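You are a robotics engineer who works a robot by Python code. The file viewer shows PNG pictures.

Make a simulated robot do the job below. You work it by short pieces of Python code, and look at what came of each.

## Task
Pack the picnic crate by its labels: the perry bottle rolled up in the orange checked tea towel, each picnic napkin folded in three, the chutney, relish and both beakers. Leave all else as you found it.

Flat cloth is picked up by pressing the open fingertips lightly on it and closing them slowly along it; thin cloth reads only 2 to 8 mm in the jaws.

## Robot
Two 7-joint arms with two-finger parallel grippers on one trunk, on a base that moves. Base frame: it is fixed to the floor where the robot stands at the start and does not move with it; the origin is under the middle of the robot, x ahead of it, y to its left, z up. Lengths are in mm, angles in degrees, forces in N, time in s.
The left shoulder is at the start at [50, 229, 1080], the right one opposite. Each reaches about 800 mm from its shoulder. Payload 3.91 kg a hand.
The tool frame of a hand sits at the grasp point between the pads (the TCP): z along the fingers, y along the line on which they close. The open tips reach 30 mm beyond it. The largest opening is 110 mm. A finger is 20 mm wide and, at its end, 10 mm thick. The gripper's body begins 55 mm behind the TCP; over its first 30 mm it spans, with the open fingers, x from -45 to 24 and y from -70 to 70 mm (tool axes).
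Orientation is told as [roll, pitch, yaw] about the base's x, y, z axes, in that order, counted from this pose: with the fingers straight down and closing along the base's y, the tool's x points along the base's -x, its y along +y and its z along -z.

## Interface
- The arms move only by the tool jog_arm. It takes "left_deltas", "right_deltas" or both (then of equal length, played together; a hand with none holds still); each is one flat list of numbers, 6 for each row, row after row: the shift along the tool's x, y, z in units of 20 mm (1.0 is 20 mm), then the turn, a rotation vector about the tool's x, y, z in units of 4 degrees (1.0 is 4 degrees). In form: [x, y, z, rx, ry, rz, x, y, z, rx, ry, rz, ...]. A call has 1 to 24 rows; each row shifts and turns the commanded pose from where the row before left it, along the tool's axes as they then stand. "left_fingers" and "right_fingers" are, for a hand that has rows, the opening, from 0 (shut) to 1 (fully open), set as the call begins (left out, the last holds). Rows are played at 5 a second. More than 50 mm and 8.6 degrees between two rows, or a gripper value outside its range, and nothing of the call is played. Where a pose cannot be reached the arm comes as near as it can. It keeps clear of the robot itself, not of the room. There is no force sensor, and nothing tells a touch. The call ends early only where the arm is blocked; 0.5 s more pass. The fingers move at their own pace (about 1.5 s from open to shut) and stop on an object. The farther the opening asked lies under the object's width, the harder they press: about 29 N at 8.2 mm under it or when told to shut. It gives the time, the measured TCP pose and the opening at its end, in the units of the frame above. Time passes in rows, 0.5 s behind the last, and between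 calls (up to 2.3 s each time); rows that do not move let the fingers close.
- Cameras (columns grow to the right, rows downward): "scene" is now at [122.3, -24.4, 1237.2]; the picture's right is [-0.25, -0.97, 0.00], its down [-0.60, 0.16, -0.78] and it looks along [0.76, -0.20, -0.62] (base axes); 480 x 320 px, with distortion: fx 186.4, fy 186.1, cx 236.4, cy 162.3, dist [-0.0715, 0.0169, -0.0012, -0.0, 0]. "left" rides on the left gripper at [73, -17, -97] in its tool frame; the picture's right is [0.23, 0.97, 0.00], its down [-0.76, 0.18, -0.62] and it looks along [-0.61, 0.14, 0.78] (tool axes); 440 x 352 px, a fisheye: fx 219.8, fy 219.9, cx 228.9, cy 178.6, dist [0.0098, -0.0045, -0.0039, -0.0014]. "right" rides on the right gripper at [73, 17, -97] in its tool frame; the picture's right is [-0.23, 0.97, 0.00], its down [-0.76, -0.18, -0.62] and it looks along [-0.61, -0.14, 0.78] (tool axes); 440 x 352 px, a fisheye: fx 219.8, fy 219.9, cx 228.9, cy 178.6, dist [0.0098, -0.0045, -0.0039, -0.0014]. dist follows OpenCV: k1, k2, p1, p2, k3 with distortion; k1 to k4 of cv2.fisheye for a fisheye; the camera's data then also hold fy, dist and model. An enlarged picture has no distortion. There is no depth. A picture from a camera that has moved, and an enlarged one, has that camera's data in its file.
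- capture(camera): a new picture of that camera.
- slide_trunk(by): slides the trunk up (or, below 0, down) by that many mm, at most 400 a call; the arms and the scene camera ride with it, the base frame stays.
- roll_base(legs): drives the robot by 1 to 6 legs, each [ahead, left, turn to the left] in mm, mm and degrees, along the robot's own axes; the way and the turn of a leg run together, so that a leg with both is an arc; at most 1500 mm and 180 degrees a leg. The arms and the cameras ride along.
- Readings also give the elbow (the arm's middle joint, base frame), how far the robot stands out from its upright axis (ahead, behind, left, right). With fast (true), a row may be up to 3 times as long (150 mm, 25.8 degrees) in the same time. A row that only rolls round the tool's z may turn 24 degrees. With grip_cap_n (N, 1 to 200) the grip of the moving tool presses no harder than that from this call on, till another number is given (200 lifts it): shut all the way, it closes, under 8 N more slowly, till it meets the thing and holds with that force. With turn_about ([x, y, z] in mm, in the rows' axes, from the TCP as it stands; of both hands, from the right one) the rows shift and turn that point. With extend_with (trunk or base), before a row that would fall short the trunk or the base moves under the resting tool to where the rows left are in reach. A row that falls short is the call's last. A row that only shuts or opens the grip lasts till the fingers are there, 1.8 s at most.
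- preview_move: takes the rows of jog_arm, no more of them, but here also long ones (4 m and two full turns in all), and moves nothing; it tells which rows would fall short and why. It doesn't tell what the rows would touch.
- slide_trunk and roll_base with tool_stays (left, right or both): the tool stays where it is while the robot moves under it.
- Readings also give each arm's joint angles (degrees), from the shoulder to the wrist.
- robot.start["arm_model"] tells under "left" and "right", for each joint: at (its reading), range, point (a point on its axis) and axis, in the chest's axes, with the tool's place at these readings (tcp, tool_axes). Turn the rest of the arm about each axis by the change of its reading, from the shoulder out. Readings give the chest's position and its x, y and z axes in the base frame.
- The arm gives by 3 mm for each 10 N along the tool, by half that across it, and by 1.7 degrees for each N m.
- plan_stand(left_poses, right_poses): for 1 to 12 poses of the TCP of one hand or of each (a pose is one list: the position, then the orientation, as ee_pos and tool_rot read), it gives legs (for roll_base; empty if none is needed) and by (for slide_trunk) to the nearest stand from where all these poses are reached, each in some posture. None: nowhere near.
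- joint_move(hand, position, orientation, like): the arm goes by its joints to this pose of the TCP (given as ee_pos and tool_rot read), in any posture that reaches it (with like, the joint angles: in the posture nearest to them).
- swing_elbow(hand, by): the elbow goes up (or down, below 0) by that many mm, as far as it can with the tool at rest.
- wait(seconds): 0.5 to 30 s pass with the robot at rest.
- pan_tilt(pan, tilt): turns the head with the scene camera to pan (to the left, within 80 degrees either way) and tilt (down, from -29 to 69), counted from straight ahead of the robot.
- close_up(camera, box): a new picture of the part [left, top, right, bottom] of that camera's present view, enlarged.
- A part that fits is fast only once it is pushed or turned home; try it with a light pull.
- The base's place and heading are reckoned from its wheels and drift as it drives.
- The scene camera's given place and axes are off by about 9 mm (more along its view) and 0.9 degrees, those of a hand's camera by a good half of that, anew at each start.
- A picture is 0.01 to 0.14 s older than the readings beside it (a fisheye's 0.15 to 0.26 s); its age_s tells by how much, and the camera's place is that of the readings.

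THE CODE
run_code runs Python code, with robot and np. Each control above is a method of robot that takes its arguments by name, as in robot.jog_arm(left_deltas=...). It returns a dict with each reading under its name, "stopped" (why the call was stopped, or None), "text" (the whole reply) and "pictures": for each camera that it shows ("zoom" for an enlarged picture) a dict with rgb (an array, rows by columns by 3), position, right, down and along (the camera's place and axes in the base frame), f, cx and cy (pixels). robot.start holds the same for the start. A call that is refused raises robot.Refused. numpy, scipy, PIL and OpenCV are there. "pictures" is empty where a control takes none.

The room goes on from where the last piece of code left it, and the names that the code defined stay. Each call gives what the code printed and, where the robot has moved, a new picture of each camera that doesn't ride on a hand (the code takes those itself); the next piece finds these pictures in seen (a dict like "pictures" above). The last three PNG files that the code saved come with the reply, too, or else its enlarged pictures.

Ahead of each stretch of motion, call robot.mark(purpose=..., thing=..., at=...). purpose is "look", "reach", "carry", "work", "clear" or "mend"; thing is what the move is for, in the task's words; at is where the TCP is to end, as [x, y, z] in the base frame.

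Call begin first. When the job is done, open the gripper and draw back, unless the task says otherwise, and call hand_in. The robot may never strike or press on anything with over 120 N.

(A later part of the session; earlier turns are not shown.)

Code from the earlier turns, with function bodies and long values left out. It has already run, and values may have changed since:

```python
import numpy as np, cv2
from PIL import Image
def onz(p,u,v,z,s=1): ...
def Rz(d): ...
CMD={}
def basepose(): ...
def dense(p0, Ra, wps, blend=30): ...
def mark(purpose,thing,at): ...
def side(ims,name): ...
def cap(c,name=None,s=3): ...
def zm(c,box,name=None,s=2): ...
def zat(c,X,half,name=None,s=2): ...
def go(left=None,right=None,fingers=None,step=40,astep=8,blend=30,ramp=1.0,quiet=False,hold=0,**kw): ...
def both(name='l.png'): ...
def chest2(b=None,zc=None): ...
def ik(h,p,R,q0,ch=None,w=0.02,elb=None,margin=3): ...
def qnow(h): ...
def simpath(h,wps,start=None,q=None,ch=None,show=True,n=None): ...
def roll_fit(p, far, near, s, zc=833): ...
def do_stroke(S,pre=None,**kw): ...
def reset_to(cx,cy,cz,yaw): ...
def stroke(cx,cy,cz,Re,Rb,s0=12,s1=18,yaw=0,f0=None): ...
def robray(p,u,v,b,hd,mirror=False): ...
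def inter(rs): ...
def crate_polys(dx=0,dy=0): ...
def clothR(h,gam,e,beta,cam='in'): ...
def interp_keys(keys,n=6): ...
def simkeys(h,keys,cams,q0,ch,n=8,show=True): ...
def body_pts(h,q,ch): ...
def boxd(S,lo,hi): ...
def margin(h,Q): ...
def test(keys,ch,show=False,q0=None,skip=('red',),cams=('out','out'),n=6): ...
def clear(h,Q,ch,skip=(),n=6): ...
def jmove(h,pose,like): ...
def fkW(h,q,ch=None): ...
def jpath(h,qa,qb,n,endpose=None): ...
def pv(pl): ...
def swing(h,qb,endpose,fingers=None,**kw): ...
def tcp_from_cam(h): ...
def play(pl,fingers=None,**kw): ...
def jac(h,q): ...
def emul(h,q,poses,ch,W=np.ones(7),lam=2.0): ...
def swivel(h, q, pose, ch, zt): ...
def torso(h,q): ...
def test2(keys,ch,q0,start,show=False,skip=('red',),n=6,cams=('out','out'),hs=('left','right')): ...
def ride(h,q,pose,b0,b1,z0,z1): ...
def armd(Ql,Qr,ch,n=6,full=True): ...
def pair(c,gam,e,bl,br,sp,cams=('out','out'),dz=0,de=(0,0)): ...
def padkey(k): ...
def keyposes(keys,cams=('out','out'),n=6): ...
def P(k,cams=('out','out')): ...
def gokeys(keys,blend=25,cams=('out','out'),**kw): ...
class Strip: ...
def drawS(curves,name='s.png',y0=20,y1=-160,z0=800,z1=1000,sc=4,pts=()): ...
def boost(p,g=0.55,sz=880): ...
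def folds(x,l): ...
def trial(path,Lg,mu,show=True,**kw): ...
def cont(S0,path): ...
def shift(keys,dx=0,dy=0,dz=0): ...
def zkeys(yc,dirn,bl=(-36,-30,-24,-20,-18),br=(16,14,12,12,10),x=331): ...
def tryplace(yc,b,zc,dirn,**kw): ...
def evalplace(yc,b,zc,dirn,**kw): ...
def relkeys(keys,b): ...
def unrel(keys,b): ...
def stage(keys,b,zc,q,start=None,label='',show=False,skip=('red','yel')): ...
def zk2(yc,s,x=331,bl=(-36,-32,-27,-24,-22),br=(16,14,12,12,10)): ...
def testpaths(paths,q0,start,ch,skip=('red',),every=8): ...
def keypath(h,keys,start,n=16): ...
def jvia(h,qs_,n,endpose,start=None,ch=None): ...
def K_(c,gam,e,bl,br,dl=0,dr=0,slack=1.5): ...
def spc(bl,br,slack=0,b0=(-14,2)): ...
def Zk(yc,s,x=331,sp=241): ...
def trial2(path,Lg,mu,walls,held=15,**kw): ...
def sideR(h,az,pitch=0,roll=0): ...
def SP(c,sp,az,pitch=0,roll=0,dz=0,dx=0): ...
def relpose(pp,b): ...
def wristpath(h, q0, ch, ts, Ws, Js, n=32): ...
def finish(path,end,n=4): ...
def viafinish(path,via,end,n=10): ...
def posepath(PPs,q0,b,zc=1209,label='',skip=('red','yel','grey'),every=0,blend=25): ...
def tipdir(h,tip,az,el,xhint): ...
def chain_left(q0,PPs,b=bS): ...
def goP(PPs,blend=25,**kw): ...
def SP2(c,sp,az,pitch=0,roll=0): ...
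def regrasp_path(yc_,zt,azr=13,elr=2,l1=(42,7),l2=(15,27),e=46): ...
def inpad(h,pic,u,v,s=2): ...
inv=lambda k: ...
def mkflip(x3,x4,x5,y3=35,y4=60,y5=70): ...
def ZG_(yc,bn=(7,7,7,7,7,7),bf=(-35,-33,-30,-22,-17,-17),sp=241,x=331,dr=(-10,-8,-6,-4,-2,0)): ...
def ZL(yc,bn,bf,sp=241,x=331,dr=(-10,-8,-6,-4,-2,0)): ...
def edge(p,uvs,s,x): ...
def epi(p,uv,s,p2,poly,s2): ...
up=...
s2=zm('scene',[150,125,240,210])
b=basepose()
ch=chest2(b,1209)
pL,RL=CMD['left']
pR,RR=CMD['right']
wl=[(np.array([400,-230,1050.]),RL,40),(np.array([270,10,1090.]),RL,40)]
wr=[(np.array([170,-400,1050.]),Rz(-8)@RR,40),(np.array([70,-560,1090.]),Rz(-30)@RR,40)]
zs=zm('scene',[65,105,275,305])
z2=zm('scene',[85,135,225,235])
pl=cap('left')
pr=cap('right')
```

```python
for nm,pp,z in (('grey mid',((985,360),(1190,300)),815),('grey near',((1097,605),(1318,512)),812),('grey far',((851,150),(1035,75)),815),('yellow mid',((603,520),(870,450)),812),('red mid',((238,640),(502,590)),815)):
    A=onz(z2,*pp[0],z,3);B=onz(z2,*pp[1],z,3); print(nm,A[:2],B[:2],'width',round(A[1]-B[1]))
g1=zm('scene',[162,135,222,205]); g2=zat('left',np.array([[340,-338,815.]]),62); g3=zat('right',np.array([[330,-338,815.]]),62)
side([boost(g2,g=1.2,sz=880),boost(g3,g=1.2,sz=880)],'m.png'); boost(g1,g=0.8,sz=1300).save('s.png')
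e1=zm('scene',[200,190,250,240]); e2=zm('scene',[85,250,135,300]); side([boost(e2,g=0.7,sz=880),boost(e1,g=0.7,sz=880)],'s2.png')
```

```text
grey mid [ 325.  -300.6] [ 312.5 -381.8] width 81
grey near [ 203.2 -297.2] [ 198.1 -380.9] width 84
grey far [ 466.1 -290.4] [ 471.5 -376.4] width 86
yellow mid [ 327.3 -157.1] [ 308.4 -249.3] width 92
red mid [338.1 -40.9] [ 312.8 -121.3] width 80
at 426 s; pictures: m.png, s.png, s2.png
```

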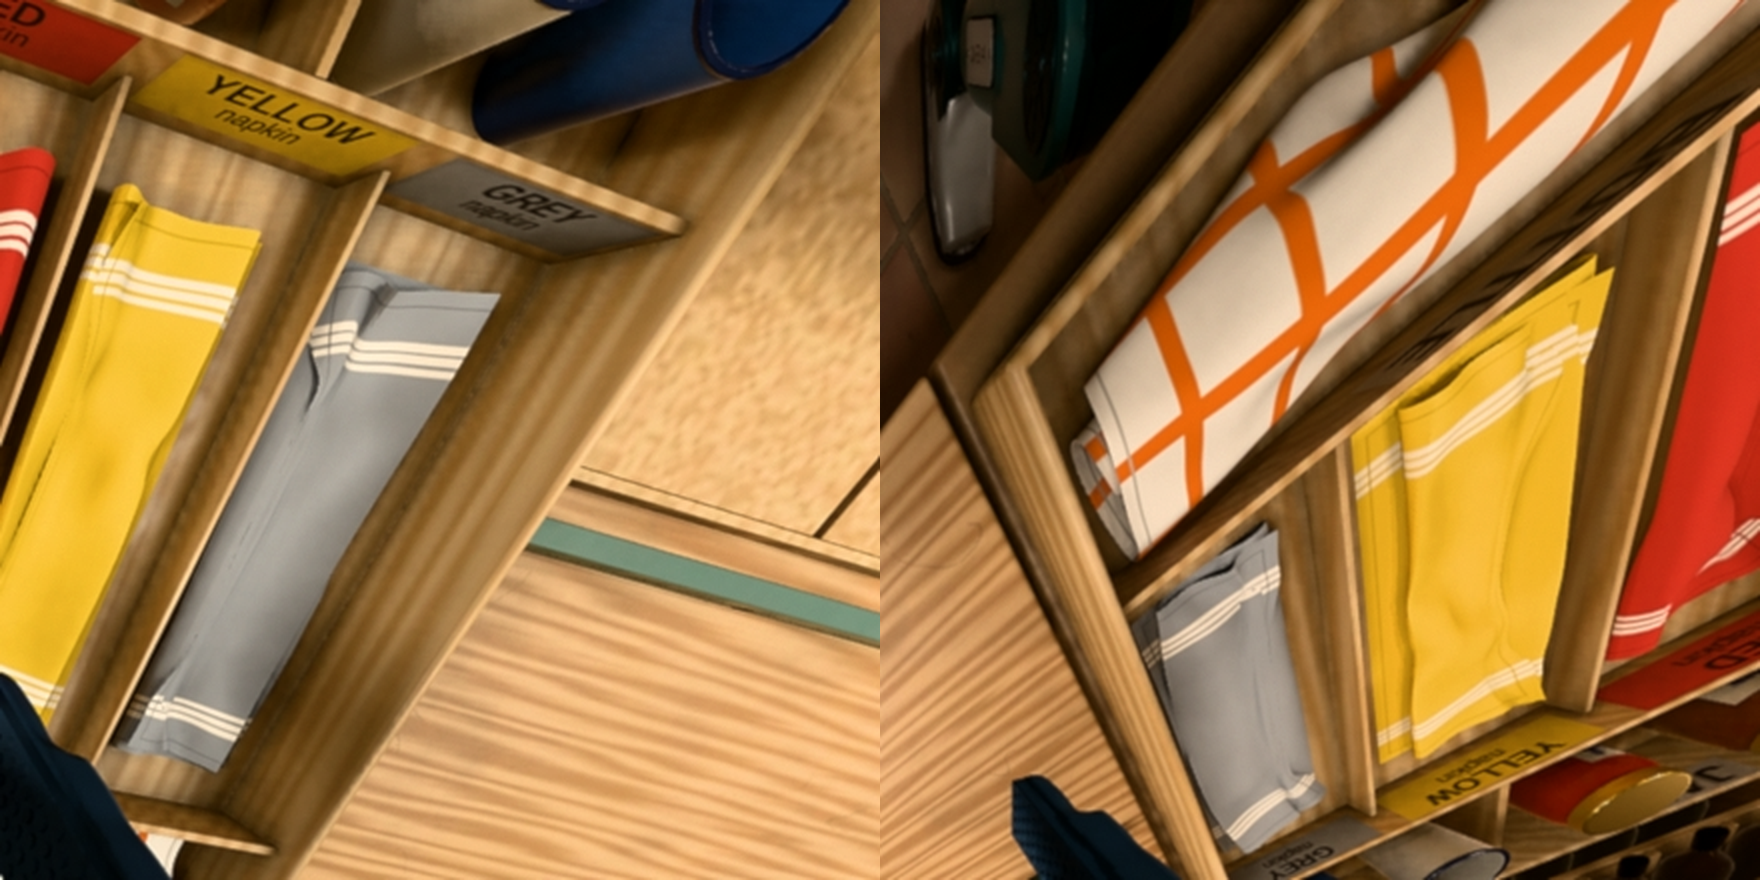

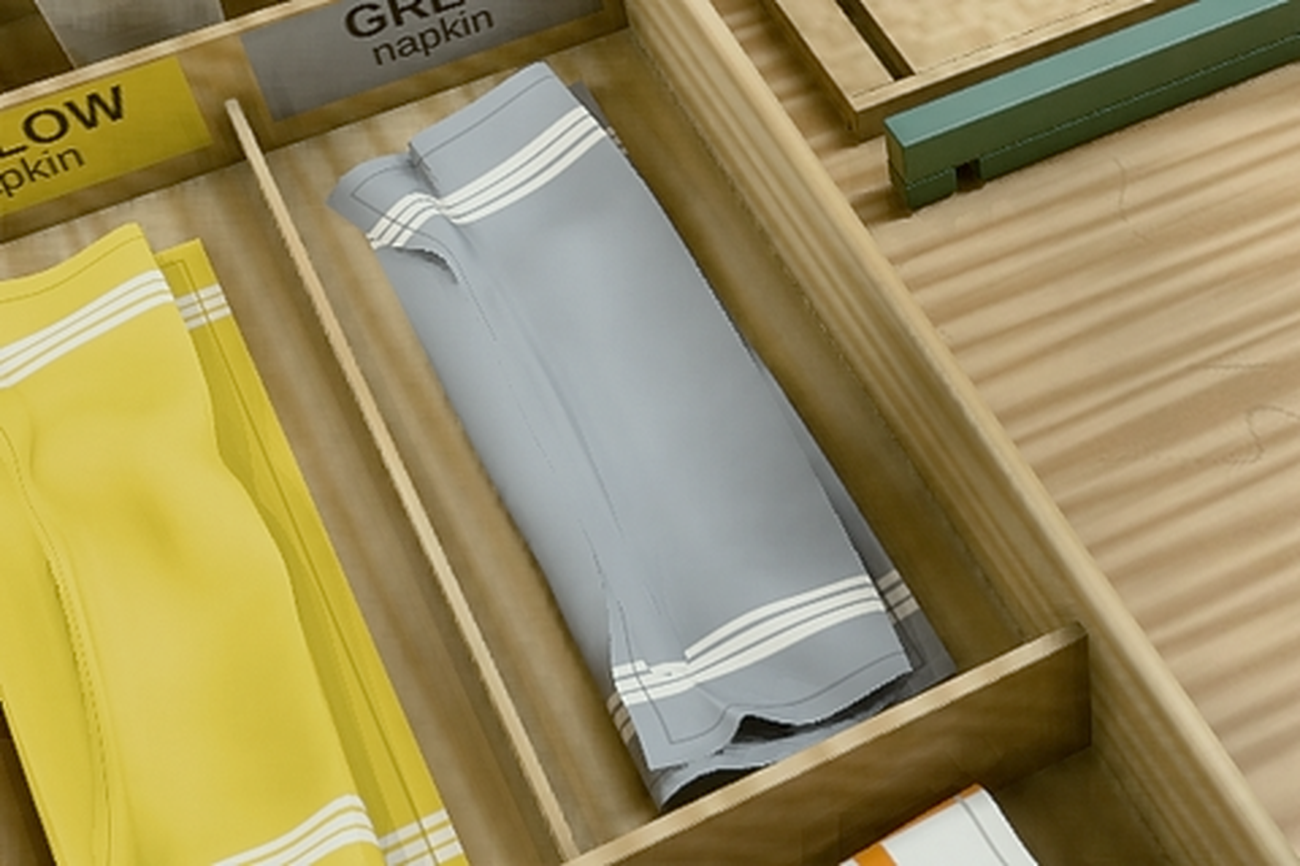

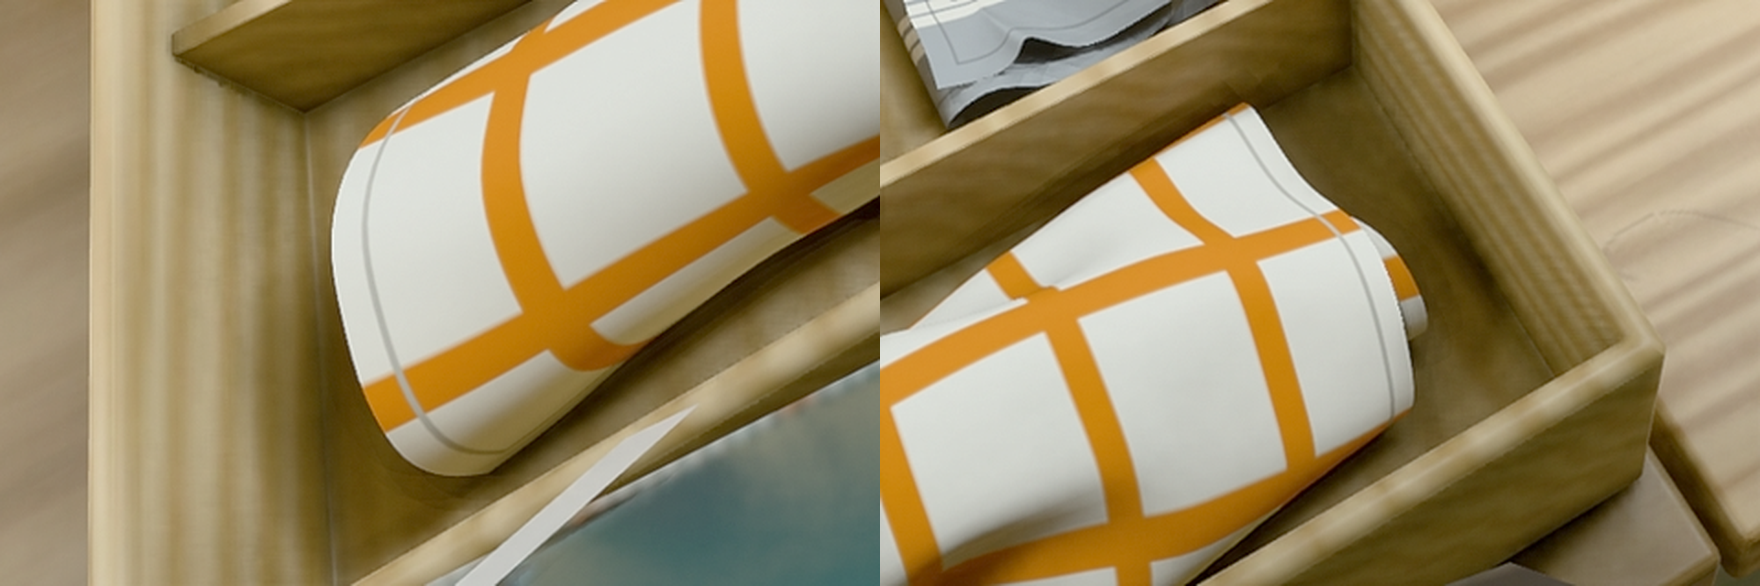

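Request:
hand_in()

```text
Handed in.
```

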